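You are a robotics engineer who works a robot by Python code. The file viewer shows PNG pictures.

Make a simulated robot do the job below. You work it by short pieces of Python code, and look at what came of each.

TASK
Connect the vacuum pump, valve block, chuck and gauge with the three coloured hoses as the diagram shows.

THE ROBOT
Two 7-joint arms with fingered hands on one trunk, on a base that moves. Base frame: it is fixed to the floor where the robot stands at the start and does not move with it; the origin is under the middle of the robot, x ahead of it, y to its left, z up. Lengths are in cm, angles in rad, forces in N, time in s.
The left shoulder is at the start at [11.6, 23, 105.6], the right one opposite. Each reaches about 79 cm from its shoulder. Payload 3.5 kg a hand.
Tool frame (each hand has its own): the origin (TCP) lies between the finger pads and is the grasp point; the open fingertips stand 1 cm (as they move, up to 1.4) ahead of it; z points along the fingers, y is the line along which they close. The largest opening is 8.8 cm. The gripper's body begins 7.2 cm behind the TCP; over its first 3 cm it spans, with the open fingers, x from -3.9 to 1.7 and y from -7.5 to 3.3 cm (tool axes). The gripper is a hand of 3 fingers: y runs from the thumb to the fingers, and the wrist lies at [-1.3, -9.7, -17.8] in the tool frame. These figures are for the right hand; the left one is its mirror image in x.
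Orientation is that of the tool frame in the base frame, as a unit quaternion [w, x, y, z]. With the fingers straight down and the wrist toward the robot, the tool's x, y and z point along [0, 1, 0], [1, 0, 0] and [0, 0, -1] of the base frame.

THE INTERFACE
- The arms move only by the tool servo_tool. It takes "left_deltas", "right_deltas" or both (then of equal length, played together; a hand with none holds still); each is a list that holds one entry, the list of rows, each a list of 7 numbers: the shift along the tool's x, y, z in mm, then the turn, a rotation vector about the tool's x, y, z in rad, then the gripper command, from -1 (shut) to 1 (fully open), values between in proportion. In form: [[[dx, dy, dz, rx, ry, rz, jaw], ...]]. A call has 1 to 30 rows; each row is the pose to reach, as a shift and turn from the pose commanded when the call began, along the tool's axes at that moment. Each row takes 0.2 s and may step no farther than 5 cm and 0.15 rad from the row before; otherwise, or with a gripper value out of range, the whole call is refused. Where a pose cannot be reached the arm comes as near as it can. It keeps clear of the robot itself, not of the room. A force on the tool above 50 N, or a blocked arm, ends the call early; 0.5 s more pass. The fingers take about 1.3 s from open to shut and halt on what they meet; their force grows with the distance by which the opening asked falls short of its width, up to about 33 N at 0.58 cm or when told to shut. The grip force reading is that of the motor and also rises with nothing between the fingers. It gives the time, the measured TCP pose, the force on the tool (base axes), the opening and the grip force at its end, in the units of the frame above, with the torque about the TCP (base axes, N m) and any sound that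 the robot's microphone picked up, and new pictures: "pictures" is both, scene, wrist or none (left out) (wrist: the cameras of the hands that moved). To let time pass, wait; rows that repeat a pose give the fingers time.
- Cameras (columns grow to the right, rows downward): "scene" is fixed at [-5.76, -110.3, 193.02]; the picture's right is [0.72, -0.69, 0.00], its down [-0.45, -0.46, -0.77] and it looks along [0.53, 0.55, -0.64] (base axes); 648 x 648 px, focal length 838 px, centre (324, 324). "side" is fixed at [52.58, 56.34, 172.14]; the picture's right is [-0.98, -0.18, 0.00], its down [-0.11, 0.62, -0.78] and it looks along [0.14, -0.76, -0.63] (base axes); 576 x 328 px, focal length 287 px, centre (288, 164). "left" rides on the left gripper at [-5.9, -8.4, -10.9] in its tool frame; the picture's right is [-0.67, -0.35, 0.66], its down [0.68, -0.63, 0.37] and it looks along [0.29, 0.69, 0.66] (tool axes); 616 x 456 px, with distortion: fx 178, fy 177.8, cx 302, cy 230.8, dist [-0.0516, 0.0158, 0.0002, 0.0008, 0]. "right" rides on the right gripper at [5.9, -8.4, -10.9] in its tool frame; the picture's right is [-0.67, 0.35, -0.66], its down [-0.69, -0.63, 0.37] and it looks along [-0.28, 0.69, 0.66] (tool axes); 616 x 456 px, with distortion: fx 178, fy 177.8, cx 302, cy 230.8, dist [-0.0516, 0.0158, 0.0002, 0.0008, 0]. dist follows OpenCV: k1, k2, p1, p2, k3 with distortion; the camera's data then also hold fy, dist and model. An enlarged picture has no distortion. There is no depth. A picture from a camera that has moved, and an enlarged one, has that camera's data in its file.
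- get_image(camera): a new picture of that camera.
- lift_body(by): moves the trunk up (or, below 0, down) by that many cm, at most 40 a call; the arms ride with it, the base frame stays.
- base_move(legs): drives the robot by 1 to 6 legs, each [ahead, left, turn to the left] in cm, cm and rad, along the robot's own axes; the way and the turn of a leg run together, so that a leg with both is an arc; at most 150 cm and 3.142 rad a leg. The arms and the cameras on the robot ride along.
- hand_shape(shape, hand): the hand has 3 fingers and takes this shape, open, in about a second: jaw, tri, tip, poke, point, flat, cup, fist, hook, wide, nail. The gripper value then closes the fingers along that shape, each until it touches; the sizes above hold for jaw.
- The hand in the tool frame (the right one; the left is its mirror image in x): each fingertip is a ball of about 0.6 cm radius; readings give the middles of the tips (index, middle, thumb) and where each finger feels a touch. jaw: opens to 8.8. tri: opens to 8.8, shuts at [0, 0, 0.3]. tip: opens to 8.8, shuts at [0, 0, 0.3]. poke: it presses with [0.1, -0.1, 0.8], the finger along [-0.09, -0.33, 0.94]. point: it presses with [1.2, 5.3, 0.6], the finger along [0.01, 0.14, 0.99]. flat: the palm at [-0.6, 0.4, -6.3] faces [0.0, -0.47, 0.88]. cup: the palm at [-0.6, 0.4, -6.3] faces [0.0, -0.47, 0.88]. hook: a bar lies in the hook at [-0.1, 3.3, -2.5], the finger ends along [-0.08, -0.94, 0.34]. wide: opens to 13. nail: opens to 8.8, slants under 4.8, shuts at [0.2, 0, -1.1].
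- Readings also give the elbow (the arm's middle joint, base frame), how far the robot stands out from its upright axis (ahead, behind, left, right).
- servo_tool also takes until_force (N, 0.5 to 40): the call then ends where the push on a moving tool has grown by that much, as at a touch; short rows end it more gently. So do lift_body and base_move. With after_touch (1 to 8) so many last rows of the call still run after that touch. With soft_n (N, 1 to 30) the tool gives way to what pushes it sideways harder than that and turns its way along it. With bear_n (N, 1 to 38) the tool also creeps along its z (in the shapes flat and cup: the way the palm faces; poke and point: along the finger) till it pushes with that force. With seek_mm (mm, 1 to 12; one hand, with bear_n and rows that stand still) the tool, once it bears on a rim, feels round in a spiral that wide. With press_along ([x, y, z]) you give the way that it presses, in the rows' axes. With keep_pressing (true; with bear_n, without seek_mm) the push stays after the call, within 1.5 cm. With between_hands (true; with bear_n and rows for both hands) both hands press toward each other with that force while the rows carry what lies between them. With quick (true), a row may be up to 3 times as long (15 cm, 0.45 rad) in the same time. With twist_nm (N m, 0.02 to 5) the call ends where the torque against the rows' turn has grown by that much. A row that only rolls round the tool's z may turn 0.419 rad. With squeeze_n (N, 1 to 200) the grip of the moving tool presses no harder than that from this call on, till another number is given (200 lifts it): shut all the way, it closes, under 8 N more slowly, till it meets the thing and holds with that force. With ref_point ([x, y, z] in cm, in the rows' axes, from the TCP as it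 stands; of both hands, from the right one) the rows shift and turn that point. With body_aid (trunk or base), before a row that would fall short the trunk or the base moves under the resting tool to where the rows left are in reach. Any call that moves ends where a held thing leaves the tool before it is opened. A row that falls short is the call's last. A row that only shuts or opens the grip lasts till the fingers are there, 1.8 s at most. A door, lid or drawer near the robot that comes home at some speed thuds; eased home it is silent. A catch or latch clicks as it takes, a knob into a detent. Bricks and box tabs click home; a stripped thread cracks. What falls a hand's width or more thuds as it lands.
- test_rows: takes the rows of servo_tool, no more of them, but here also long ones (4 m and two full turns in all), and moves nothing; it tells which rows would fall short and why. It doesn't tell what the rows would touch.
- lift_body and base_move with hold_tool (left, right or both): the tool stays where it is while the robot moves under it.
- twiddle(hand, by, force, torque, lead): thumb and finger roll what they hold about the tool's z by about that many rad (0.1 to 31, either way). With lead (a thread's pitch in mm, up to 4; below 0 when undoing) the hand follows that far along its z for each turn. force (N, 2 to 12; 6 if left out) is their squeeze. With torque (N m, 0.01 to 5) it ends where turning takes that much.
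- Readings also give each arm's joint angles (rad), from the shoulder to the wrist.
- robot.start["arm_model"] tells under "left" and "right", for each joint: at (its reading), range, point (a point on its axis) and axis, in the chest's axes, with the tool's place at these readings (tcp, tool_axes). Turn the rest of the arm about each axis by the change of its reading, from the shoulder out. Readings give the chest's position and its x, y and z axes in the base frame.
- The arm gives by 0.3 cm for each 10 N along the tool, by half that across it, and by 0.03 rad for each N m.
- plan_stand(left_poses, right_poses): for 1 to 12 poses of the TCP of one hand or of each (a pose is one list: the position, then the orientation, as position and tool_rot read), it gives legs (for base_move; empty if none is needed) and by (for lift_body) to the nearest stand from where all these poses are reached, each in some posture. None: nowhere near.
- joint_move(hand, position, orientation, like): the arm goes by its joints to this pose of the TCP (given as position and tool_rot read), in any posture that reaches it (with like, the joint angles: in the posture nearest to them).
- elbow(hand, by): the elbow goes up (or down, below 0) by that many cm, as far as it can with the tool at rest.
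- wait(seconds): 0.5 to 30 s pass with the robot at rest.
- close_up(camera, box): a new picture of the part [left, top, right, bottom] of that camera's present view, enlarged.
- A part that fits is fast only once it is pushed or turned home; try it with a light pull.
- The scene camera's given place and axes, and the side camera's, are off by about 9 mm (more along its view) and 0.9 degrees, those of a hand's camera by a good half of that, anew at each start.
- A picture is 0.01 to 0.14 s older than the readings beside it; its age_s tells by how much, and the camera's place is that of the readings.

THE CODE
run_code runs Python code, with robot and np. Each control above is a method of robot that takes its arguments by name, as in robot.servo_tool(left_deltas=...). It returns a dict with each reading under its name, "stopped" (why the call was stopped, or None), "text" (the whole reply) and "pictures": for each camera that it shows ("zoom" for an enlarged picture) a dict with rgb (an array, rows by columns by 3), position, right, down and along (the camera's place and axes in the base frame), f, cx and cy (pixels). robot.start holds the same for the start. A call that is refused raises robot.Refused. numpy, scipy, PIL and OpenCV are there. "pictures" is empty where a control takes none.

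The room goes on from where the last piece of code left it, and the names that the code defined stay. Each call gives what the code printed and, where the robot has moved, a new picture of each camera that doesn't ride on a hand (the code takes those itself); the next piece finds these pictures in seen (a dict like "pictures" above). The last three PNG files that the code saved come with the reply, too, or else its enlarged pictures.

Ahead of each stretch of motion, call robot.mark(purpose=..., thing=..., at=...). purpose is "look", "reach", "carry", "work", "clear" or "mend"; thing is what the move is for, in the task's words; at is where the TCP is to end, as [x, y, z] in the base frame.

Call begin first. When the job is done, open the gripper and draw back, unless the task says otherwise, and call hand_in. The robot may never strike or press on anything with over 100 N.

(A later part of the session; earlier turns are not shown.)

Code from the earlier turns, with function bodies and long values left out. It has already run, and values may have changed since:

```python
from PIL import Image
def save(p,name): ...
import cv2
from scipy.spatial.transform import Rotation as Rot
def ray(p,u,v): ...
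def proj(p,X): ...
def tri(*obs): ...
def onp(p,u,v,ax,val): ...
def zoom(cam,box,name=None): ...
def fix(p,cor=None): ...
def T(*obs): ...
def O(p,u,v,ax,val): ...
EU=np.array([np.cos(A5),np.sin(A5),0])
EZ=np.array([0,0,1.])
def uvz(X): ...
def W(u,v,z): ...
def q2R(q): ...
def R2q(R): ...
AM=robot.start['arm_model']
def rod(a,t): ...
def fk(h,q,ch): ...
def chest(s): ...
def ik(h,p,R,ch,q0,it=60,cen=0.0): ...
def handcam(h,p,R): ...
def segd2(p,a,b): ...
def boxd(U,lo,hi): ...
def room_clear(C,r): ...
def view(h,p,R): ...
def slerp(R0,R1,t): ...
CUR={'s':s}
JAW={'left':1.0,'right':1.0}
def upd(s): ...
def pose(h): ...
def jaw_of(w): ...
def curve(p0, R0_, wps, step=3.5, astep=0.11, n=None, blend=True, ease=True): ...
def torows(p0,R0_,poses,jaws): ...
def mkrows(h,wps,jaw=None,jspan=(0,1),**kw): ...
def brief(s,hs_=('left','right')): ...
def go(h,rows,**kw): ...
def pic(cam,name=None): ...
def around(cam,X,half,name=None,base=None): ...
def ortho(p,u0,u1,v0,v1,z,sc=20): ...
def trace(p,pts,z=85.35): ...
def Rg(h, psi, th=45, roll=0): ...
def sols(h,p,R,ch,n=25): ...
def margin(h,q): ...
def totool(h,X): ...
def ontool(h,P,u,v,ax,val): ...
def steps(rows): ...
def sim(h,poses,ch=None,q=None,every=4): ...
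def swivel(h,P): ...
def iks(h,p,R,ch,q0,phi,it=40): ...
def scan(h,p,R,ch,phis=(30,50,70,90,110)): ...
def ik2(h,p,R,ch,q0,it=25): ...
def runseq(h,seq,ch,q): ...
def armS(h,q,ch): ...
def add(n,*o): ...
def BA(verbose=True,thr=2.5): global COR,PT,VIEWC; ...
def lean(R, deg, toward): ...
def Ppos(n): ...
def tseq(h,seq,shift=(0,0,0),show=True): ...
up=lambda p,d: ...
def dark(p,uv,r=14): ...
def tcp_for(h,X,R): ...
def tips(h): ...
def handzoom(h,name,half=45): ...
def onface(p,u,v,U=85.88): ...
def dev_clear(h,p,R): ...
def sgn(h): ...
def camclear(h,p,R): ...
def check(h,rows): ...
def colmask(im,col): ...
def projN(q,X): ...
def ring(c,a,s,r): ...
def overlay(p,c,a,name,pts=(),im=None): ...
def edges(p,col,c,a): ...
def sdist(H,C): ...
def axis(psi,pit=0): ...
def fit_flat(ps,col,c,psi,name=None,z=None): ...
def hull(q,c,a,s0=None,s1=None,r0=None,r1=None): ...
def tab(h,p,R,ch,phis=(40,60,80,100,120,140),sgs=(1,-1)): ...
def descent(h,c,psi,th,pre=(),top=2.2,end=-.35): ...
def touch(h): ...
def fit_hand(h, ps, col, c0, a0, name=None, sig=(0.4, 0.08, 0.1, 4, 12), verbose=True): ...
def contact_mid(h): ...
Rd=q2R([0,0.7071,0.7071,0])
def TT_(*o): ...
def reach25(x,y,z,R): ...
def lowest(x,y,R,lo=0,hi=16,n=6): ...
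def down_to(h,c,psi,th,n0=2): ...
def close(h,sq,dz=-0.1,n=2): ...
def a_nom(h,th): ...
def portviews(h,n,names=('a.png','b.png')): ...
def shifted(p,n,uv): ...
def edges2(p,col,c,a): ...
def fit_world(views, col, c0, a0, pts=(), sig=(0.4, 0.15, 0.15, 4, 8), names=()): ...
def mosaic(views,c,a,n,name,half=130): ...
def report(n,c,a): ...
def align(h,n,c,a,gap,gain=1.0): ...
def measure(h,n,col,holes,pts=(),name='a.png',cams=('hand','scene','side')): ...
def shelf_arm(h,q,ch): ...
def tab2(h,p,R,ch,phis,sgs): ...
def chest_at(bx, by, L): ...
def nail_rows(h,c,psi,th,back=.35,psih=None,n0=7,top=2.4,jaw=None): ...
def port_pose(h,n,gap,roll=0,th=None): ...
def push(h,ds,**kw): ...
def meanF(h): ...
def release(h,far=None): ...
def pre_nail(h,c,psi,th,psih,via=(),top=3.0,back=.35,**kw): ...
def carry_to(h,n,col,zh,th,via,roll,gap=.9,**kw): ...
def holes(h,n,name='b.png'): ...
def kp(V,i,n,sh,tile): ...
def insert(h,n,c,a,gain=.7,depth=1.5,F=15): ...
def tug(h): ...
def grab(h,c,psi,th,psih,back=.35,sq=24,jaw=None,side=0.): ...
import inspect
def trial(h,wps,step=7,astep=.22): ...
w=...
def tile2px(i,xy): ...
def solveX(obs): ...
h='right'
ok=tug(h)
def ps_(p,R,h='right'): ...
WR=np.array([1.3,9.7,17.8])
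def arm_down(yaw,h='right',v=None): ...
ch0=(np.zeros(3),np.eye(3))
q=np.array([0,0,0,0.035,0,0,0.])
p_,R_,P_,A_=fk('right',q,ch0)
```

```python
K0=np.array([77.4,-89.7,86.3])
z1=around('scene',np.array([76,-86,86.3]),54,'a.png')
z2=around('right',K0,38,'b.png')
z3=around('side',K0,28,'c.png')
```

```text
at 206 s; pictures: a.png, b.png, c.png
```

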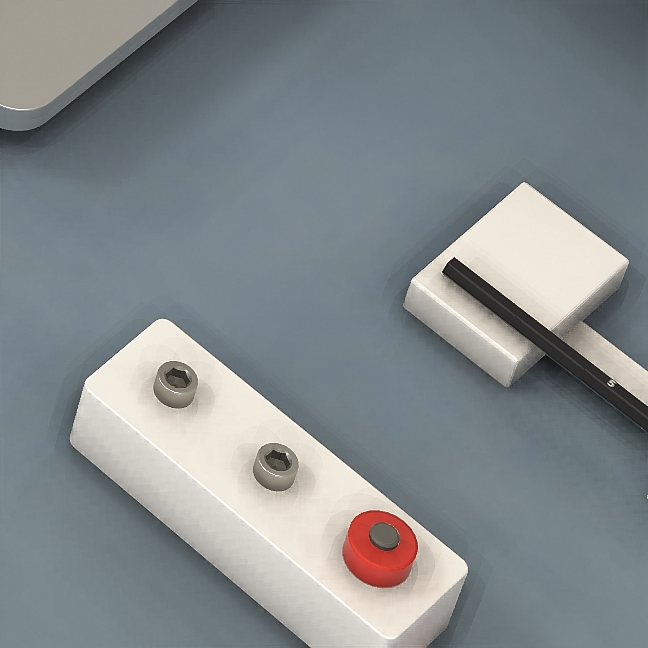

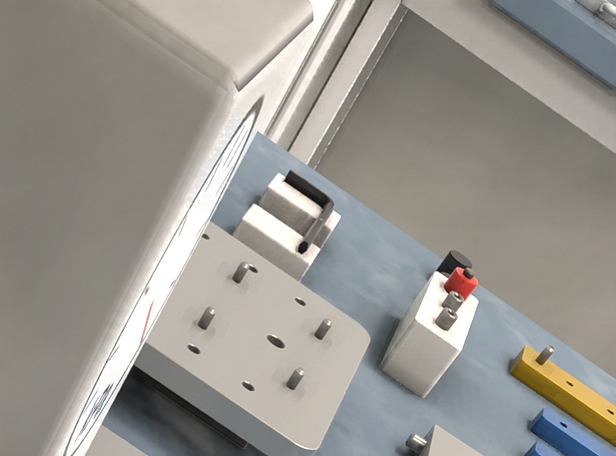

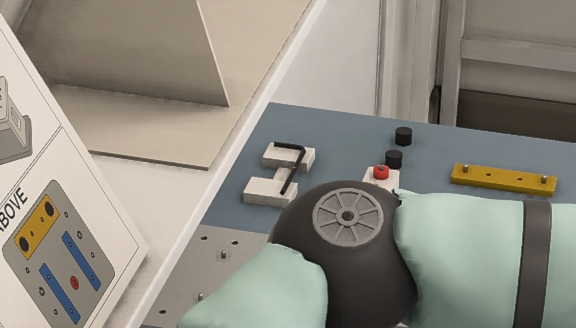

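```python
robot.mark(purpose='mend',thing='yellow hose on the floor (back off to see it, on the way to the hex key)',at=[float(x) for x in pose('right')[0]+np.array([-38,-8,0])])
s=upd(robot.base_move(legs=[[-38,-8,0]])); brief(s,('right','left')); print(s['robot x, y, heading'])
prF=pic('right','a.png'); pdF=pic('side')
zF=around('right',np.array([47,-35,0.]),76,'b.png')
zS=around('side',np.array([42,-34,0.]),32,'c.png')
```

```text
t 207.8 stopped None
right [42.84, -10.92, 91.93] uvz [43.63 -7.14 91.93] F [-0.5, -0.2, -0.5] T [-0.02, -0.02, 0.01] open 3.22 grip 0.0 q [1.731, 0.405, -1.688, 1.356, -2.337, 1.833, -0.585] el [25.2, -30.21, 120.43]
left [31.2, 19.24, 101.29] uvz [ 29.4   21.89 101.29] F [-0.3, 0.1, -0.2] T [0.02, -0.04, -0.01] open 3.24 grip 0.2 q [1.833, 1.185, -1.775, 2.318, 2.03, -2.269, -2.192] el [16.79, 34.64, 128.36]
[-11.54, -7.82, -0.005]
at 208 s; pictures: scene, side, a.png, b.png, c.png
```

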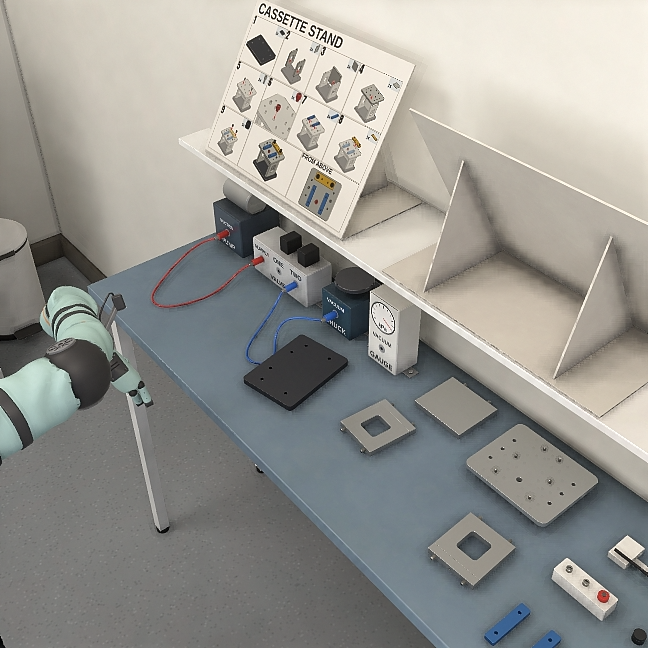

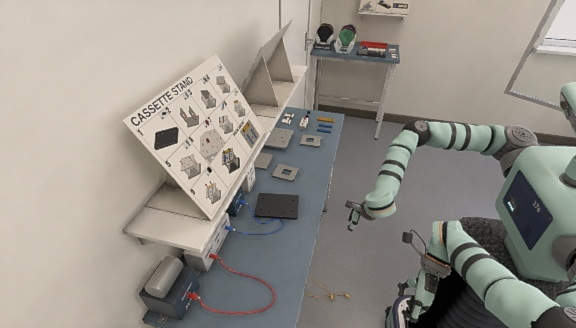

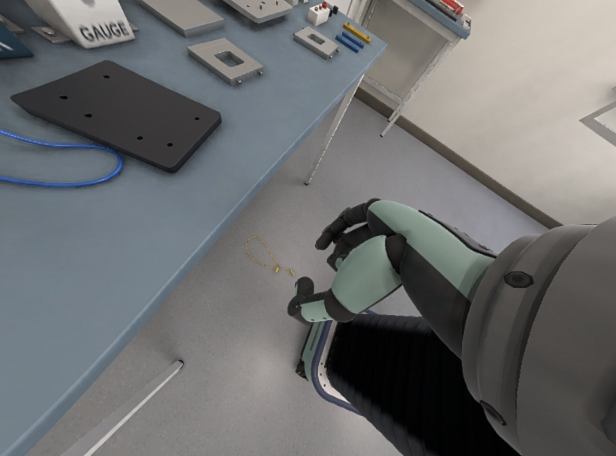

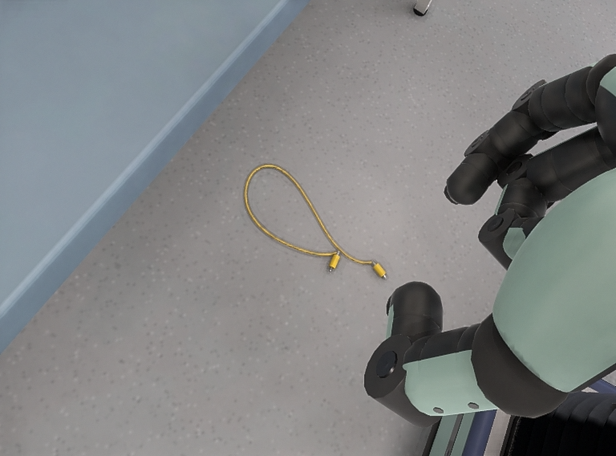

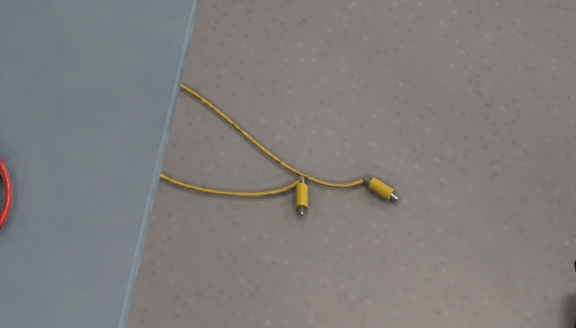

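```python
def orthoB(p,x0,x1,y0,y1,z,sc=20,grid=5):
    q=fix(p); xs=np.arange(x1,x0,-1/sc); ys=np.arange(y1,y0,-1/sc); Xx,Yy=np.meshgrid(xs,ys,indexing='ij')
    X=np.stack([Xx,Yy,np.full_like(Xx,z)],-1); d=X-q['position']; w_=d@q['along']; x=d@q['right']/w_; y=d@q['down']/w_
    if q.get('dist') is not None:
        k1,k2,p1_,p2_,k3=q['dist']; r2=x*x+y*y; sx=1+k1*r2+k2*r2*r2; x,y=x*sx+2*p1_*x*y+p2_*(r2+2*x*x),y*sx+p1_*(r2+2*y*y)+2*p2_*x*y
    mx=(q['f']*x+q['cx']).astype(np.float32); my=(q.get('fy',q['f'])*y+q['cy']).astype(np.float32); mx[w_<=0]=-10
    im=cv2.remap(np.ascontiguousarray(p['rgb']),mx,my,cv2.INTER_CUBIC)
    for u in range(int(np.ceil(x0/grid))*grid,int(x1)+1,grid):
        for v in range(int(np.ceil(y0/grid))*grid,int(y1)+1,grid):
            c=(int((y1-v)*sc),int((x1-u)*sc)); cv2.drawMarker(im,c,(255,255,255),cv2.MARKER_CROSS,7,1); cv2.putText(im,f'{u},{v}',(c[0]+3,c[1]-3),0,.33,(0,255,255),1)
    return im
zF=around('right',np.array([47,-35,0.]),38,'b.png')
Image.fromarray(np.hstack([orthoB(zF,25,70,-48,-22,.3),orthoB(zS,25,70,-48,-22,.3)])).save('a.png')
```

```text
at 208 s; pictures: b.png, a.png
```

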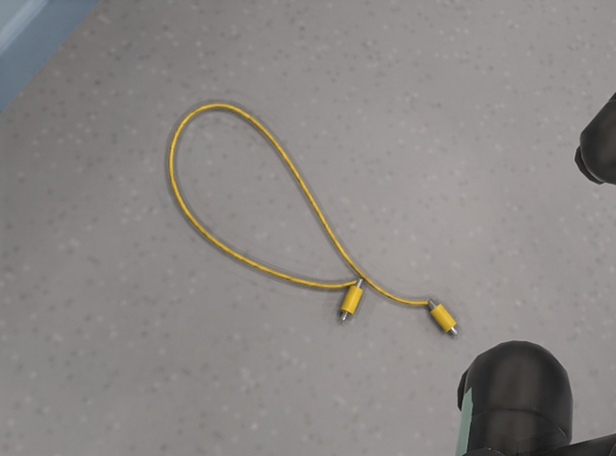

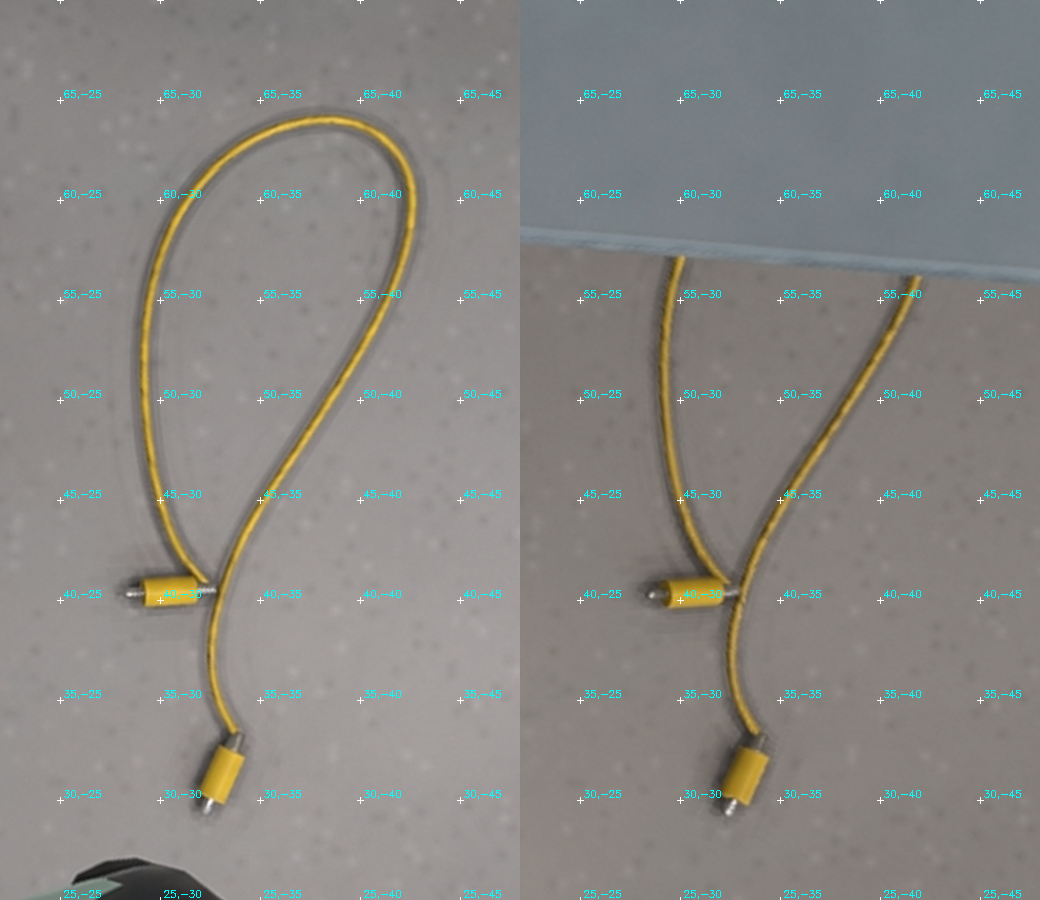

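```python
EX=np.array([1.,0,0]); EY=np.array([0,1.,0])
def tboth(L,Rr,shift=(0,0,0),jl=0,jr=0):
    kw={}
    for h_,seq,j in(('left',L,jl),('right',Rr,jr)):
        if seq is None: continue
        p0,R0_=pose(h_); kw[h_+'_deltas']=[torows(p0,R0_,[(p-np.array(shift),R) for p,R in seq],[j]*len(seq))]
    try: t=robot.test_rows(**kw)['text']
    except robot.Refused as e: t='REFUSED '+str(e)
    return ' | '.join(l for l in t.split('\n') if 'fingertips' not in l)
def frame(x=None,y=None,z=None):
    if x is None: x=np.cross(y,z)
    if y is None: y=np.cross(z,x)
    if z is None: z=np.cross(x,y)
    return np.array([x,y,z]).T
def handover(H,beta,yaw=0,roll=0):
    Q=rod(EZ,np.radians(yaw))@rod(EY,np.radians(roll)); b=np.radians(beta)
    d=Q@np.array([0,np.cos(b),np.sin(b)]); y=Q@EX
    Rr=frame(x=d,y=y); Rl=frame(y=y,z=-d)
    return (H+Rr[:,2]*-.3,Rr),(H+d*(4.8-.7),Rl)
c0,A0=chest(CUR['s']); b0=np.array(CUR['s']['robot x, y, heading'][:2])
KG=np.array([77.3,-89.9,86.66]); RK=frame(y=EX,z=-EZ)
for bx,by in [(20,-68),(24,-68),(16,-64),(20,-76)]:
    ch=(c0+np.array([bx-b0[0],by-b0[1],0]),A0); print('base',bx,by)
    print(' key',end=''); tab2('right',KG,RK,ch,(80,100,120),(1,))
    for beta,roll in [(30,0),(45,0),(45,-20)]:
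        r_,l_=handover(np.array([bx+42,by-2,98.]),beta,0,roll)
        print(' ho',beta,roll,'R',end=''); tab2('right',*r_,ch,(80,100,120),(1,)); print('    L',end=''); tab2('left',*l_,ch,(80,100,120),(-1,))
```

```text
base 20 -68
 key      80:[1.6|-2.8 1.3 -2.5|z107 c5.5] 100:[1.6|-2.6 1.1 -2.2|z114 c4.6] 120:[1.6|-2.5 0.8 -1.9|z120 c3.5]
 ho 30 0 R      80:[2.3|-2.9 1.5 -1.7|z110 c12.7] 100:[2.3|-2.8 1.2 -1.3|z119 c12.4] 120:[2.3|-2.9 1.0 -0.9|z128 c12.4]
    L      80:[2.3|0.6 -0.8 2.4|z108 c16.3] 100:[2.3|0.2 -0.7 2.9|z116 c16.3] 120:[2.3|-0.1 -0.8 -2.8|z124 c16.2]
 ho 45 0 R      80:[2.3|-2.9 1.1 -1.5|z109 c12.9] 100:[2.3|-3.0 0.9 -1.0|z118 c12.8] 120:[2.3|3.0 0.8 -0.5|z126 c12.3]
    L      80:[2.3|0.9 -1.2 2.3|z110 c15.0] 100:[2.3|0.7 -1.0 2.6|z119 c15.0] 120:[2.3|0.4 -0.8 3.0|z128 c15.0]
 ho 45 -20 R      80:[2.4|2.8 1.1 -1.4|z107 c17.6] 100:[2.4|2.6 1.1 -1.0|z115 c16.0] 120:[2.4|2.5 1.3 -0.6|z123 c13.8]
    L      80:[2.4|0.3 -1.2 2.4|z108 c20.1] 100:[2.4|0.2 -1.2 2.8|z117 c19.8] 120:[2.4|0.1 -1.3 -3.1|z125 c19.0]
base 24 -68
 key      80:[1.8|-2.9 1.4 -2.5|z107 c5.5] 100:[1.8|-2.7 1.1 -2.1|z114 c4.4] 120:[1.8|-2.7 0.9 -1.8|z121 c2.8]
 ho 30 0 R      80:[2.3|-2.9 1.5 -1.7|z110 c8.7] 100:[2.3|-2.8 1.2 -1.3|z119 c8.4] 120:[2.3|-2.9 1.0 -0.9|z128 c8.4]
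    L      80:[2.3|0.6 -0.8 2.4|z108 c12.6] 100:[2.3|0.2 -0.7 2.9|z116 c12.6] 120:[2.3|-0.1 -0.8 -2.8|z124 c12.4]
 ho 45 0 R      80:[2.3|-2.9 1.1 -1.5|z109 c9.1] 100:[2.3|-3.0 0.9 -1.0|z118 c8.9] 120:[2.3|3.0 0.8 -0.5|z126 c8.3]
    L      80:[2.3|0.9 -1.2 2.3|z110 c11.1] 100:[2.3|0.7 -1.0 2.6|z119 c11.1] 120:[2.3|0.4 -0.8 3.0|z128 c11.1]
 ho 45 -20 R      80:[2.4|2.8 1.1 -1.4|z107 c14.0] 100:[2.4|2.6 1.1 -1.0|z115 c12.1] 120:[2.4|2.5 1.3 -0.6|z123 c9.9]
    L      80:[2.4|0.3 -1.2 2.4|z108 c16.3] 100:[2.4|0.2 -1.2 2.8|z117 c15.9] 120:[2.4|0.1 -1.3 -3.1|z125 c15.1]
base 16 -64
 key      80:[1.4|-2.7 1.2 -2.6|z108 c5.5] 100:[1.4|-2.5 0.9 -2.4|z113 c5.1] 120:[1.4|-2.3 0.7 -2.1|z119 c4.0]
 ho 30 0 R      80:[2.3|-2.9 1.5 -1.7|z110 c17.0] 100:[2.3|-2.8 1.2 -1.3|z119 c16.7] 120:[2.3|-2.9 1.0 -0.9|z128 c16.7]
    L      80:[2.3|0.6 -0.8 2.4|z108 c20.4] 100:[2.3|0.2 -0.7 2.9|z116 c20.4] 120:[2.3|-0.1 -0.8 -2.8|z124 c20.4]
 ho 45 0 R      80:[2.3|-2.9 1.1 -1.5|z109 c17.1] 100:[2.3|-3.0 0.9 -1.0|z118 c17.0] 120:[2.3|3.0 0.8 -0.5|z126 c16.6]
    L      80:[2.3|0.9 -1.2 2.3|z110 c19.3] 100:[2.3|0.7 -1.0 2.6|z119 c19.3] 120:[2.3|0.4 -0.8 3.0|z128 c19.3]
 ho 45 -20 R      80:[2.4|2.8 1.1 -1.4|z107 c21.6] 100:[2.4|2.6 1.1 -1.0|z115 c19.7] 120:[2.4|2.5 1.3 -0.6|z123 c17.6]
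    L      80:[2.4|0.3 -1.2 2.4|z108 c24.3] 100:[2.4|0.2 -1.2 2.8|z117 c24.1] 120:[2.4|0.1 -1.3 -3.1|z125 c23.3]
base 20 -76
 key      80:[1.6|-2.9 1.4 -2.4|z107 c5.5] 100:[1.6|-2.7 1.2 -2.1|z114 c4.4] 120:[1.6|-2.5 1.0 -1.8|z120 c3.0]
 ho 30 0 R      80:[2.3|-2.9 1.5 -1.7|z110 c12.0] 100:[2.3|-2.8 1.2 -1.3|z119 c11.7] 120:[2.3|-2.9 1.0 -0.9|z128 c11.6]
    L      80:[2.3|0.6 -0.8 2.4|z108 c15.6] 100:[2.3|0.2 -0.7 2.9|z116 c15.6] 120:[2.3|-0.1 -0.8 -2.8|z124 c15.6]
 ho 45 0 R      80:[2.3|-2.9 1.1 -1.5|z109 c12.3] 100:[2.3|-3.0 0.9 -1.0|z118 c12.2] 120:[2.3|3.0 0.8 -0.5|z126 c11.6]
    L      80:[2.3|0.9 -1.2 2.3|z110 c14.3] 100:[2.3|0.7 -1.0 2.6|z119 c14.3] 120:[2.3|0.4 -0.8 3.0|z128 c14.3]
 ho 45 -20 R      80:[2.4|2.8 1.1 -1.4|z107 c16.9] 100:[2.4|2.6 1.1 -1.0|z115 c15.9] 120:[2.4|2.5 1.3 -0.6|z123 c14.8]
    L      80:[2.4|0.3 -1.2 2.4|z108 c19.4] 100:[2.4|0.2 -1.2 2.8|z117 c19.1] 120:[2.4|0.1 -1.3 -3.1|z125 c18.3]
at 208 s; pictures: none, as the robot has not moved
```

```python
bx,by=18,-67
ch=(c0+np.array([bx-b0[0],by-b0[1],0]),A0)
for beta,yaw,roll in [(30,0,15),(40,0,20),(25,0,0),(30,-25,10),(30,25,10),(20,35,10)]:
    r_,l_=handover(np.array([63,-69,97.]),beta,yaw,roll)
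    print(' ho',beta,yaw,roll,'R',end=''); tab2('right',*r_,ch,(80,100,120),(1,)); print('    L'); tab2('left',*l_,ch,(60,80,100,120),(-1,1))
p_,R_,P_,A_=fk('left',np.array([0,0,0,0.035,0,0,0.]),(np.zeros(3),np.eye(3))); print(p_,R_,P_[5]); print(A_)
print(AM['left']['lo'],AM['left']['hi'])
```

```text
ho 30 0 15 R      80:[2.0|-2.5 1.4 -1.9|z111 c7.5] 100:[2.0|-2.3 1.0 -1.6|z120 c7.5] 120:[2.0|-2.2 0.7 -1.3|z128 c7.5]
    L
      60:[2.1|1.2 -1.1 1.9|z101 c12.4] 80:[2.1|1.1 -0.8 2.1|z109 c12.4] 100:[2.1|0.8 -0.5 2.5|z117 c12.4] 120:[2.1|0.1 -0.4 -3.0|z125 c12.4]
      60:[2.1|-2.5 1.1 -1.8|z101 c12.3] 80:[2.1|-2.5 0.8 -1.4|z109 c12.3] 100:[2.1|-2.6 0.5 -0.9|z117 c12.3] 120:[2.1|3.0 0.4 -0.0|z125 c12.4]
 ho 40 0 20 R      80:[2.0|-2.3 1.2 -1.8|z111 c6.7] 100:[2.0|-2.2 0.8 -1.5|z119 c6.6] 120:[2.0|-2.1 0.5 -1.2|z127 c6.6]
    L
      60:[2.0|1.4 -1.3 2.0|z103 c9.2] 80:[2.0|1.4 -1.0 2.0|z111 c9.2] 100:[2.0|1.3 -0.7 2.2|z119 c9.2] 120:[2.0|1.0 -0.4 2.5|z127 c9.2]
      60:[2.0|-2.5 1.3 -1.9|z103 c9.2] 80:[2.0|-2.3 1.0 -1.6|z111 c9.2] 100:[2.0|-2.2 0.7 -1.3|z119 c9.2] 120:[2.0|-2.3 0.4 -0.9|z127 c9.2]
 ho 25 0 0 R      80:[2.2|-2.9 1.5 -1.8|z111 c11.9] 100:[2.2|-2.8 1.2 -1.5|z119 c11.9] 120:[2.2|-2.7 1.0 -1.1|z127 c11.9]
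    L
      60:[2.1|0.8 -0.7 1.9|z99 c16.6] 80:[2.2|0.4 -0.6 2.4|z106 c16.6] 100:[2.2|-0.0 -0.6 3.1|z115 c16.6] 120:[2.2|-0.4 -0.7 -2.6|z122 c16.5]
      60:[2.1|-2.7 0.7 -1.7|z99 c16.6] 80:[2.2|-3.0 0.6 -1.1|z106 c16.6] 100:[2.2|2.8 0.6 -0.4|z115 c16.6] 120:[2.2|2.4 0.7 0.2|z122 c16.5]
 ho 30 -25 10 R      80:[2.2|-3.0 1.8 -1.5|z111 c12.9] 100:[2.2|-2.8 1.5 -1.1|z120 c12.7] 120:[2.2|-2.6 1.2 -0.8|z128 c12.7]
    L
      60:[1.7|1.9 -1.0 1.1|z102 c5.7] 80:[1.8|2.0 -0.7 0.9|z109 c5.7] 100:[1.8|2.4 -0.4 0.6|z116 c5.7] 120:[1.8|-2.9 -0.3 -0.4|z123 c5.7]
      60:[1.7|-1.8 1.0 -2.6|z102 c5.7] 80:[1.8|-1.5 0.7 -2.6|z109 c5.7] 100:[1.8|-1.0 0.4 -2.8|z116 c5.7] 120:[1.8|0.1 0.3 2.6|z123 c5.7]
 ho 30 25 10 R      80:[1.9|-2.1 1.2 -2.4|z111 c3.9] 100:[1.9|-1.9 0.8 -2.3|z119 c3.9] 120:[1.9|-1.7 0.5 -2.1|z127 c3.9]
    L
      60:[2.3|0.6 -1.5 2.8|z100 c20.3] 80:[2.3|0.6 -1.4 3.1|z108 c20.3] 100:[2.3|0.5 -1.4 -2.8|z117 c20.0] 120:[2.3|0.5 -1.3 -2.5|z125 c19.5]
      60:[2.3|2.9 1.5 -1.2|z100 c20.3] 80:[2.3|2.9 1.4 -0.9|z108 c20.3] 100:[2.3|2.9 1.4 -0.5|z117 c20.0] 120:[2.3|2.9 1.3 -0.1|z125 c19.5]
 ho 20 35 10 R      80:[1.9|-2.2 1.3 -2.7|z112 c3.3] 100:[1.9|-1.9 0.9 -2.6|z120 c3.3] 120:[1.9|-1.6 0.6 -2.5|z127 c3.3]
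    L
      60:[2.4|0.3 -1.7 -3.1|z98 c24.5] 80:[2.4|0.4 -1.7 -2.7|z106 c24.2] 100:[2.4|0.5 -1.8 -2.4|z114 c19.1] 120:[2.4|0.6 -1.8 -2.0|z122 c17.7]
      60:[2.4|2.5 1.7 -0.9|z98 c24.5] 80:[2.4|2.5 1.7 -0.6|z106 c24.2] 100:[2.4|2.5 1.8 -0.3|z114 c19.1] 120:[2.4|2.6 1.8 0.0|z122 c17.7]
[  2.63  22.77 -78.86] [[-0.    0.82 -0.57]
 [ 1.    0.   -0.  ]
 [ 0.   -0.57 -0.82]] [  4.82  24.03 -58.74]
[[ 0.   -0.96 -0.3 ]
 [ 1.    0.    0.  ]
 [-0.   -0.    1.  ]
 [ 0.   -1.   -0.  ]
 [-0.04 -0.    1.  ]
 [-0.02 -0.87  0.5 ]
 [-0.04 -0.    1.  ]]
[-1.15 -0.4  -2.57  0.03 -2.86 -2.86 -3.  ] [2.97 2.57 2.57 2.51 2.86 2.86 3.  ]
at 208 s; pictures: none, as the robot has not moved
```

```python
robot.mark(purpose='mend',thing='hex key, as a hook for the fallen yellow hose',at=[77.3,-89.9,86.7])
s=upd(robot.hand_shape(shape='jaw',hand='right')); s=upd(robot.hand_shape(shape='jaw',hand='left')); JAW['right']=JAW['left']=1.0
x,y,hd=s['robot x, y, heading']
s=upd(robot.base_move(legs=[[0-x,-60-y,0],[18,-7,0]])); brief(s,('right','left')); print(s['robot x, y, heading'])
prK=pic('right','a.png'); zK=around('right',K0,38,'b.png'); zK2=around('side',K0,28,'c.png'); zK1=around('scene',np.array([76,-86,86.3]),54)
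```

```text
t 214.6 stopped None
right [72.38, -70.46, 91.78] uvz [ 78.25 -63.88  91.78] F [0.7, 0.3, 0.1] T [-0.03, 0.01, 0.01] open 8.57 grip 0.1 q [1.735, 0.41, -1.688, 1.372, -2.339, 1.836, -0.576] el [54.24, -89.59, 120.36]
left [60.94, -40.06, 101.13] uvz [ 64.2  -34.6  101.13] F [-1.6, 0.4, -0.5] T [-0.02, 0.01, 0.0] open 8.51 grip 0.0 q [1.84, 1.189, -1.778, 2.328, 2.035, -2.272, -2.182] el [46.21, -24.49, 128.43]
[17.94, -67.18, -0.008]
at 215 s; pictures: scene, side, a.png, b.png, c.png
```

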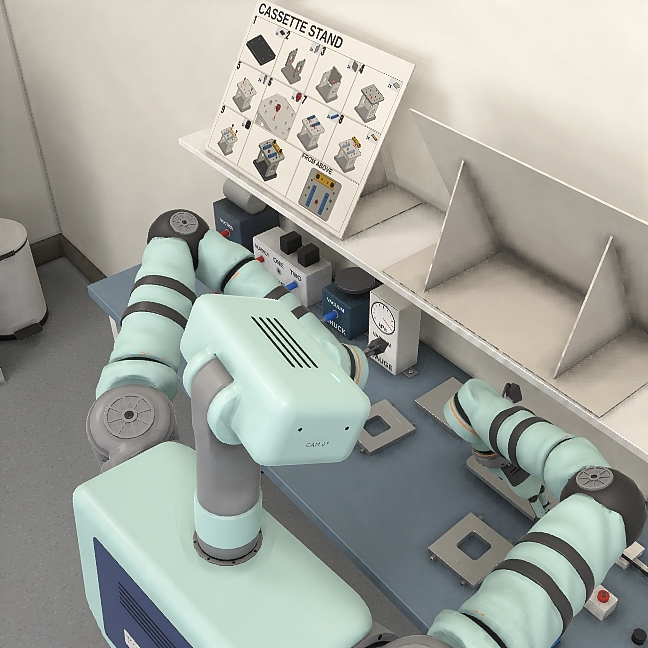

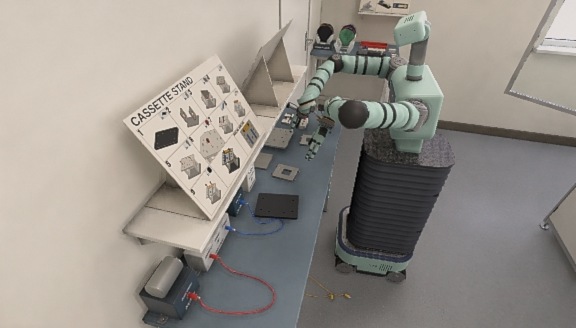

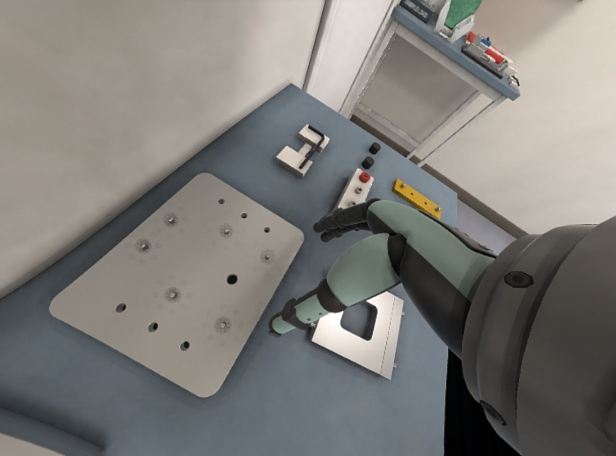

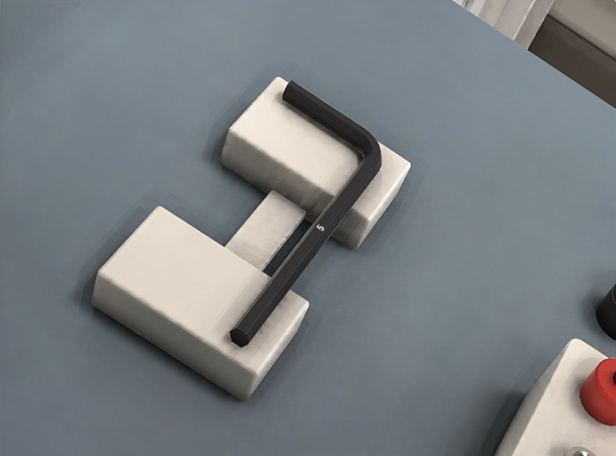

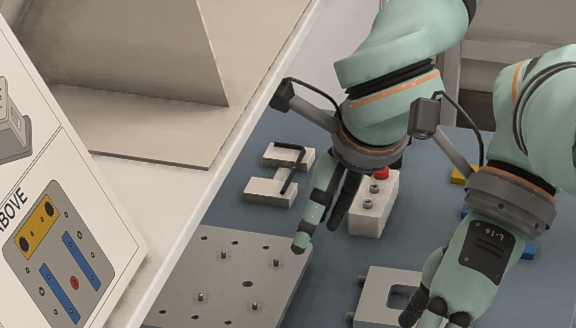

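```python
pairs={'A':((525,182),(95,277)),'B':((629,261),(160,207)),'C':((511,360),(309,303)),'D':((411,279),(250,372)),'end':((449,268),(240,337))}
for k,(a_,b_) in pairs.items(): print(k,T((z1,*a_),(zK,*b_)))
for k,px in {'end':(240,337),'mid':(320,228),'corner':(372,152),'tip':(287,91)}.items(): print(k,O(zK,*px,2,86.4))
for k,px in {'f1':(277,77),'f2':(410,165),'f3':(364,224),'f4':(228,131),'nB':(160,207),'nC':(309,303),'nD':(250,372)}.items(): print(k,O(zK,*px,2,86.15))
for k,px in {'s1':(272,191),'s2':(305,213),'s3':(262,270)}.items(): print(k,O(zK,*px,2,85.4))
Image.fromarray(orthoB(zK,72,85,-98,-82,86.3,50,1)).save('a.png')
```

```text
A (array([ 81.63, -84.92,  85.9 ]), array([0.05, 0.05]))
B (array([ 81.27, -88.07,  86.04]), array([0.02, 0.02]))
C (array([ 76.54, -87.58,  86.09]), array([0.03, 0.03]))
D (array([ 76.98, -84.53,  85.96]), array([0.04, 0.04]))
end (array([ 77.63, -85.09,  86.32]), array([0., 0.]))
end [ 77.62 -85.01  86.4 ]
mid [ 77.29 -89.99  86.4 ]
corner [ 77.11 -93.94  86.4 ]
tip [ 80.14 -94.41  86.4 ]
f1 [ 80.68 -95.11  86.15]
f2 [ 75.96 -94.67  86.15]
f3 [ 76.3  -91.36  86.15]
f4 [ 80.93 -91.91  86.15]
nB [ 81.22 -87.93  86.15]
nC [ 76.55 -87.54  86.15]
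nD [ 76.99 -84.38  86.15]
s1 [ 79.12 -91.59  85.4 ]
s2 [ 77.98 -91.48  85.4 ]
s3 [ 78.18 -88.59  85.4 ]
at 215 s; pictures: a.png
```

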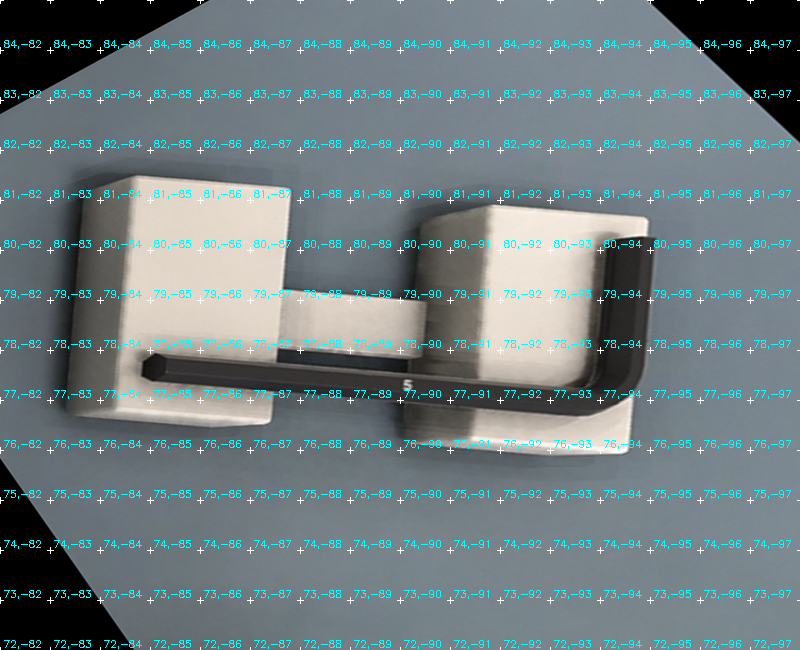

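```python
h='right'
KE=np.array([77.63,-85.1,86.28]); KC=np.array([77.0,-94.3,86.28]); dK=(KE-KC)/np.linalg.norm(KE-KC)
RK=frame(x=dK,z=-EZ); KG=KE-dK*4.35+EZ*.25
p0,R0_=pose(h)
wps=[(np.array([74,-81,93.5]),slerp(R0_,RK,.55)),(KG+EZ*3.5,RK)]
rows,poses=mkrows(h,wps,jaw=jaw_of(2.2),jspan=(0,.8)); t=check(h,rows+torows(p0,R0_,[(KG,RK)],[0])); print(len(rows),steps(rows),t)
print([dev_clear(h,*q).get('shelf') for q in poses])
if 'every row' in t:
    robot.mark(purpose='mend',thing='hex key, as a hook for the fallen yellow hose',at=[float(x) for x in KG])
    s=go(h,rows); print(s['right_fingertips'])
    zK=around('right',KG,50,'a.png'); zK2=around('side',K0,28,'b.png')
```

```text
18 (np.float64(1.3326345823650247), 0.10358221882721182) every row is in reach
[(2.6, 12), (2.6, 12), (2.7, 12), (2.7, 12), (2.7, 12), (2.6, 12), (2.5, 12), (2.4, 12), (2.3, 12), (2.1, 12), (2.0, 12), (1.9, 12), (1.9, 12), (1.9, 12), (2.0, 12), (2.1, 12), (2.3, 12), (2.4, 12)]
t 218.6 stopped None
right [77.19, -89.5, 90.03] uvz [ 84.7  -82.43  90.03] F [-0.1, -0.2, 0.5] T [-0.05, -0.02, -0.01] open 2.19 grip 0.1 q [1.724, 0.984, -1.986, 1.623, -2.389, 0.813, -1.85] el [49.42, -105.92, 124.33]
    right joints allow a turn about the tool's z of: [1.92, -0.349]
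[[0.47, 1.67, 0.33], [-0.94, 1.64, 0.29], [0.01, -1.78, 0.3]]
at 219 s; pictures: scene, side, a.png, b.png
```

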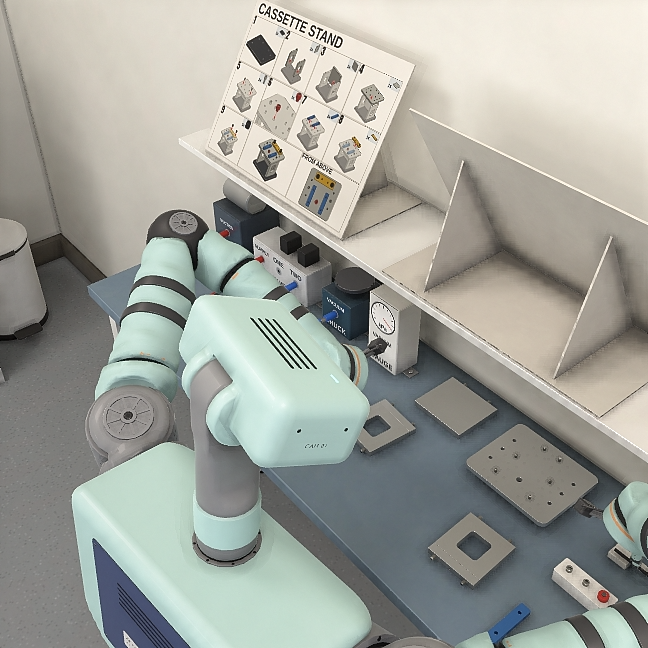

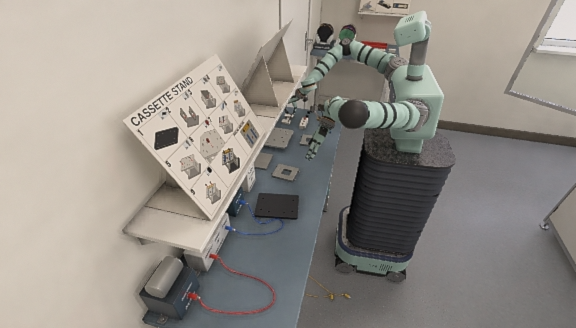

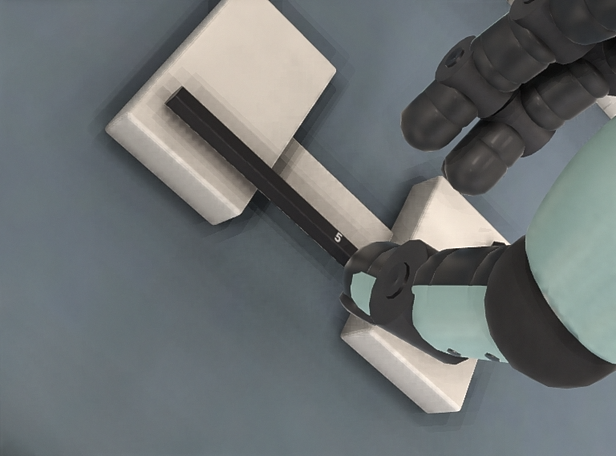

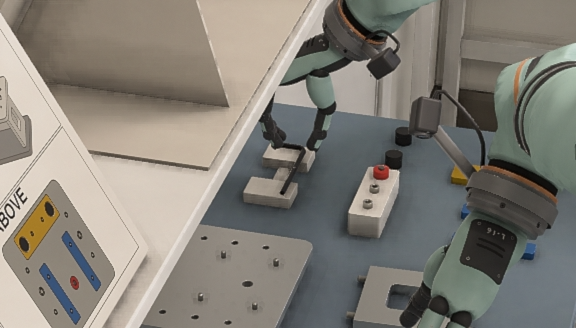

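```python
for k,px in {'end':(175,97),'five':(339,237),'axis2':(335,245)}.items(): print(k,O(zK,*px,2,86.3))
for k,px in {'nB':(336,69),'nC':(241,214),'f':(441,177),'f3':(349,313)}.items(): print(k,O(zK,*px,2,86.0))
print(T((z1,449,268),(zK,175,97)))
print(T((z1,629,261),(zK,336,69)),T((z1,511,360),(zK,241,214)))
p,R=pose('right'); print([p+R@np.array(t) for t in CUR['s']['right_fingertips']])
```

```text
end [ 77.88 -85.37  86.3 ]
five [ 77.67 -90.23  86.3 ]
axis2 [ 77.45 -90.22  86.3 ]
nB [ 81.58 -88.36  86.  ]
nC [ 76.83 -88.01  86.  ]
f [ 81.18 -92.48  86.  ]
f3 [ 76.5  -91.39  86.  ]
(array([ 77.46, -85.22,  86.75]), array([0.14, 0.14]))
(array([ 81.06, -88.15,  86.47]), array([0.09, 0.09])) (array([ 76.36, -87.71,  86.55]), array([0.18, 0.18]))
[array([ 78.89, -89.14,  89.7 ]), array([ 78.77, -90.54,  89.74]), array([ 75.41, -89.38,  89.73])]
at 219 s; pictures: none, as the robot has not moved
```

```python
h='right'; p0,R0_=pose(h)
KG=np.array([77.47,-89.5,86.5])
poses=[(KG+EZ*d,RK) for d in(2.8,1.8,1.1,.7,.4,.15,0)]
s=go(h,torows(p0,R0_,poses,[JAW[h]]*len(poses)),until_force=3)
zK=around('right',KG,45,'a.png')
if not s['stopped']:
    s=go(h,[[0,0,0,0,0,0,-1.]]*2,squeeze_n=20); print(s['right_fingertips'],s['right_touch'])
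    zK=around('right',KG,60,'b.png')
```

```text
t 220.8 stopped None
right [77.47, -89.37, 86.56] uvz [ 84.96 -82.28  86.56] F [-1.0, 0.5, 0.1] T [-0.01, -0.02, 0.0] open 2.19 grip 0.1 q [1.646, 0.935, -1.977, 1.56, -2.456, 0.791, -1.791] el [50.12, -105.27, 121.76]
    right joints allow a turn about the tool's z of: [1.92, -0.349]
t 222.3 stopped None
right [77.47, -89.37, 86.55] uvz [ 84.96 -82.28  86.55] F [0.8, 0.1, -1.0] T [0.03, 0.0, 0.03] open 0.07 grip 19.7 q [1.644, 0.935, -1.977, 1.56, -2.456, 0.791, -1.791] el [50.12, -105.27, 121.76]
    left_mean force: [-0.14, -0.27, 0.02]
    right_mean force: [0.02, 0.11, -0.04]
    right joints allow a turn about the tool's z of: [1.92, -0.349]
Traceback (most recent call last):
  File "code140", line 7, in <module>
    s=go(h,[[0,0,0,0,0,0,-1.]]*2,squeeze_n=20); print(s['right_fingertips'],s['right_touch'])
                                                                            ~^^^^^^^^^^^^^^^
KeyError: 'right_touch'
at 222 s; pictures: scene, side, a.png
```

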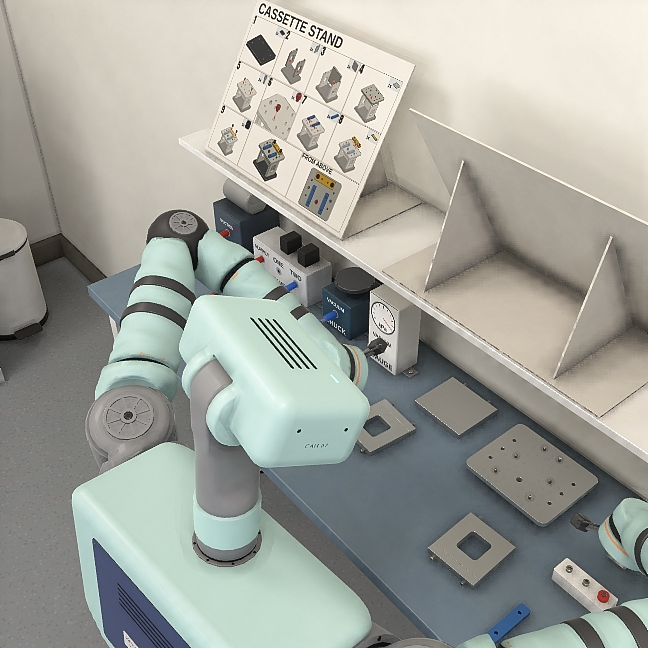

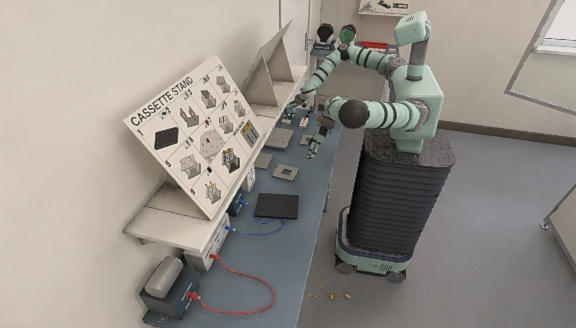

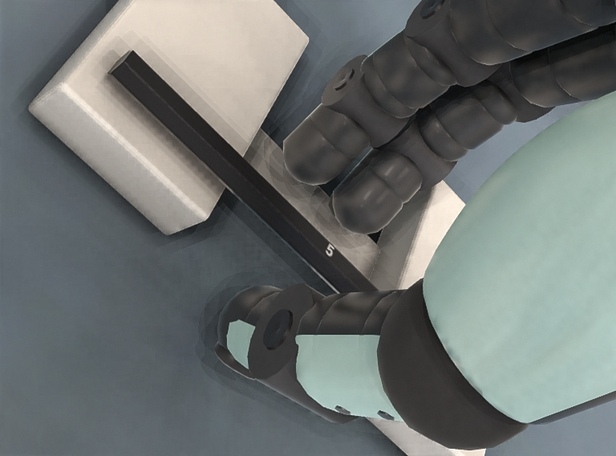

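```python
print(CUR['s']['text'])
zK=around('right',KG,45,'a.png'); zK2=around('side',K0,28,'b.png'); z1b=around('scene',np.array([76,-86,86.3]),54,'c.png')
```

```text
time: 222.3
left_position: [60.96, -40.14, 101.17]
left_tool_rot: [0.226, -0.025, 0.974, 0.007]
left_ft_force: [0.0, 0.5, -1.0]
left_mean force: [-0.14, -0.27, 0.02]
left_ft_torque: [0.01, 0.01, -0.01]
left_opening: 8.51
left_grasp_force: 0.0
left_shape: jaw
left_fingertips: [[-0.48, 5.02, 0.24], [0.9, 5.04, 0.29], [-0.01, -5.08, 0.15]]
left_joint angles: [1.84, 1.189, -1.778, 2.327, 2.035, -2.272, -2.183]
left_elbow: [46.52, -24.55, 128.23]
right_position: [77.47, -89.37, 86.55]
right_tool_rot: [-0.001, 0.733, 0.68, 0.0]
right_ft_force: [0.8, 0.1, -1.0]
right_mean force: [0.02, 0.11, -0.04]
right_ft_torque: [0.03, 0.0, 0.03]
right_opening: 0.07
right_grasp_force: 19.7
right_shape: jaw
right_fingertips: [[0.4, 0.43, 0.21], [-0.92, 0.25, 0.19], [-0.06, 0.05, 0.01]]
right_joint angles: [1.644, 0.935, -1.977, 1.56, -2.456, 0.791, -1.791]
right_elbow: [50.12, -105.27, 121.76]
right joints allow a turn about the tool's z of: [1.92, -0.349]
trunk travel left (down, up): [-25.3, 20.2]
robot x, y, heading: [17.92, -67.17, -0.008]
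stands out: [63.8, 26.3, 49.8, 46.0]
chest position: [18.42, -66.83, 117.72]
chest axes: [[0.9937, -0.0092, -0.1119], [0.0093, 1.0, 0.0], [0.1119, -0.001, 0.9937]]
at 222 s; pictures: a.png, b.png, c.png
```

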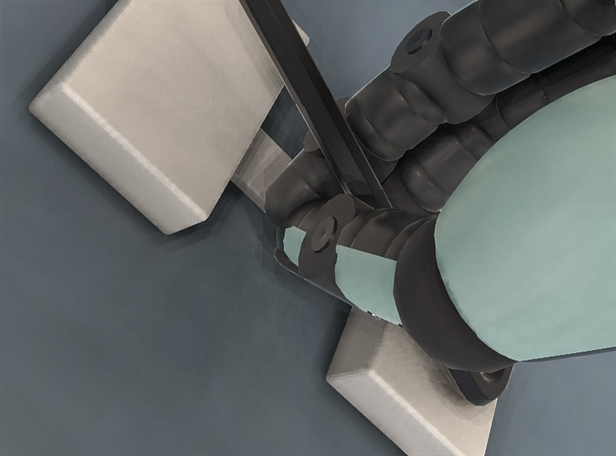

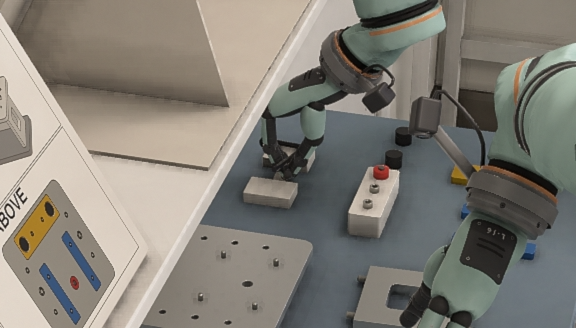

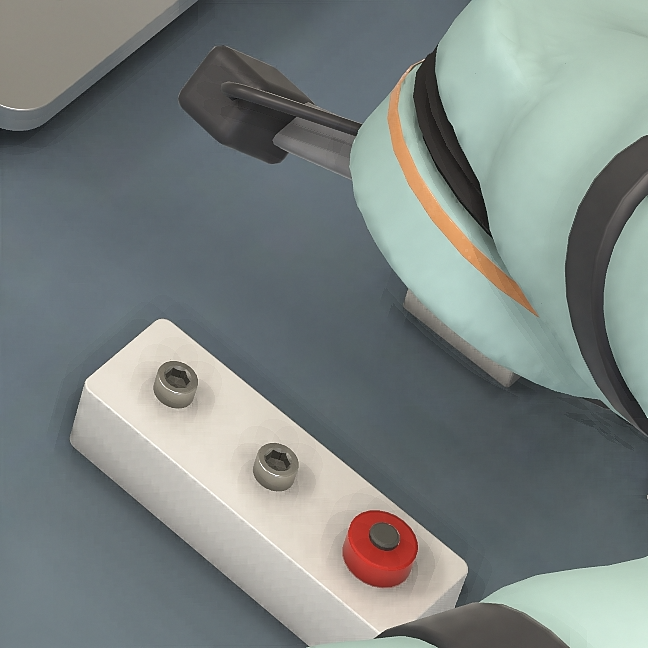

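```python
h='right'
robot.mark(purpose='mend',thing='hex key (let it back down on its rest)',at=[float(x) for x in pose(h)[0]])
js=[jaw_of(x) for x in(0.15,.3,.45,.6,.8,1.0,1.3,1.6,2.0)]
s=go(h,[[0,0,0,0,0,0,j] for j in js]); print(s['right_fingertips'])
zKa=around('right',KG,60,'a.png'); zK2=around('side',K0,28,'b.png')
```

```text
t 225.1 stopped None
right [77.47, -89.37, 86.56] uvz [ 84.96 -82.28  86.56] F [0.0, 0.8, -0.2] T [0.03, 0.0, 0.01] open 1.85 grip 0.0 q [1.646, 0.935, -1.977, 1.56, -2.456, 0.791, -1.791] el [50.12, -105.27, 121.76]
    left_mean force: [0.0, -0.06, 0.06]
    right_mean force: [-0.04, -0.05, -0.13]
    right joints allow a turn about the tool's z of: [1.92, -0.349]
[[0.48, 1.47, 0.29], [-0.92, 1.56, 0.3], [0.05, -1.65, 0.29]]
at 225 s; pictures: scene, side, a.png, b.png
```

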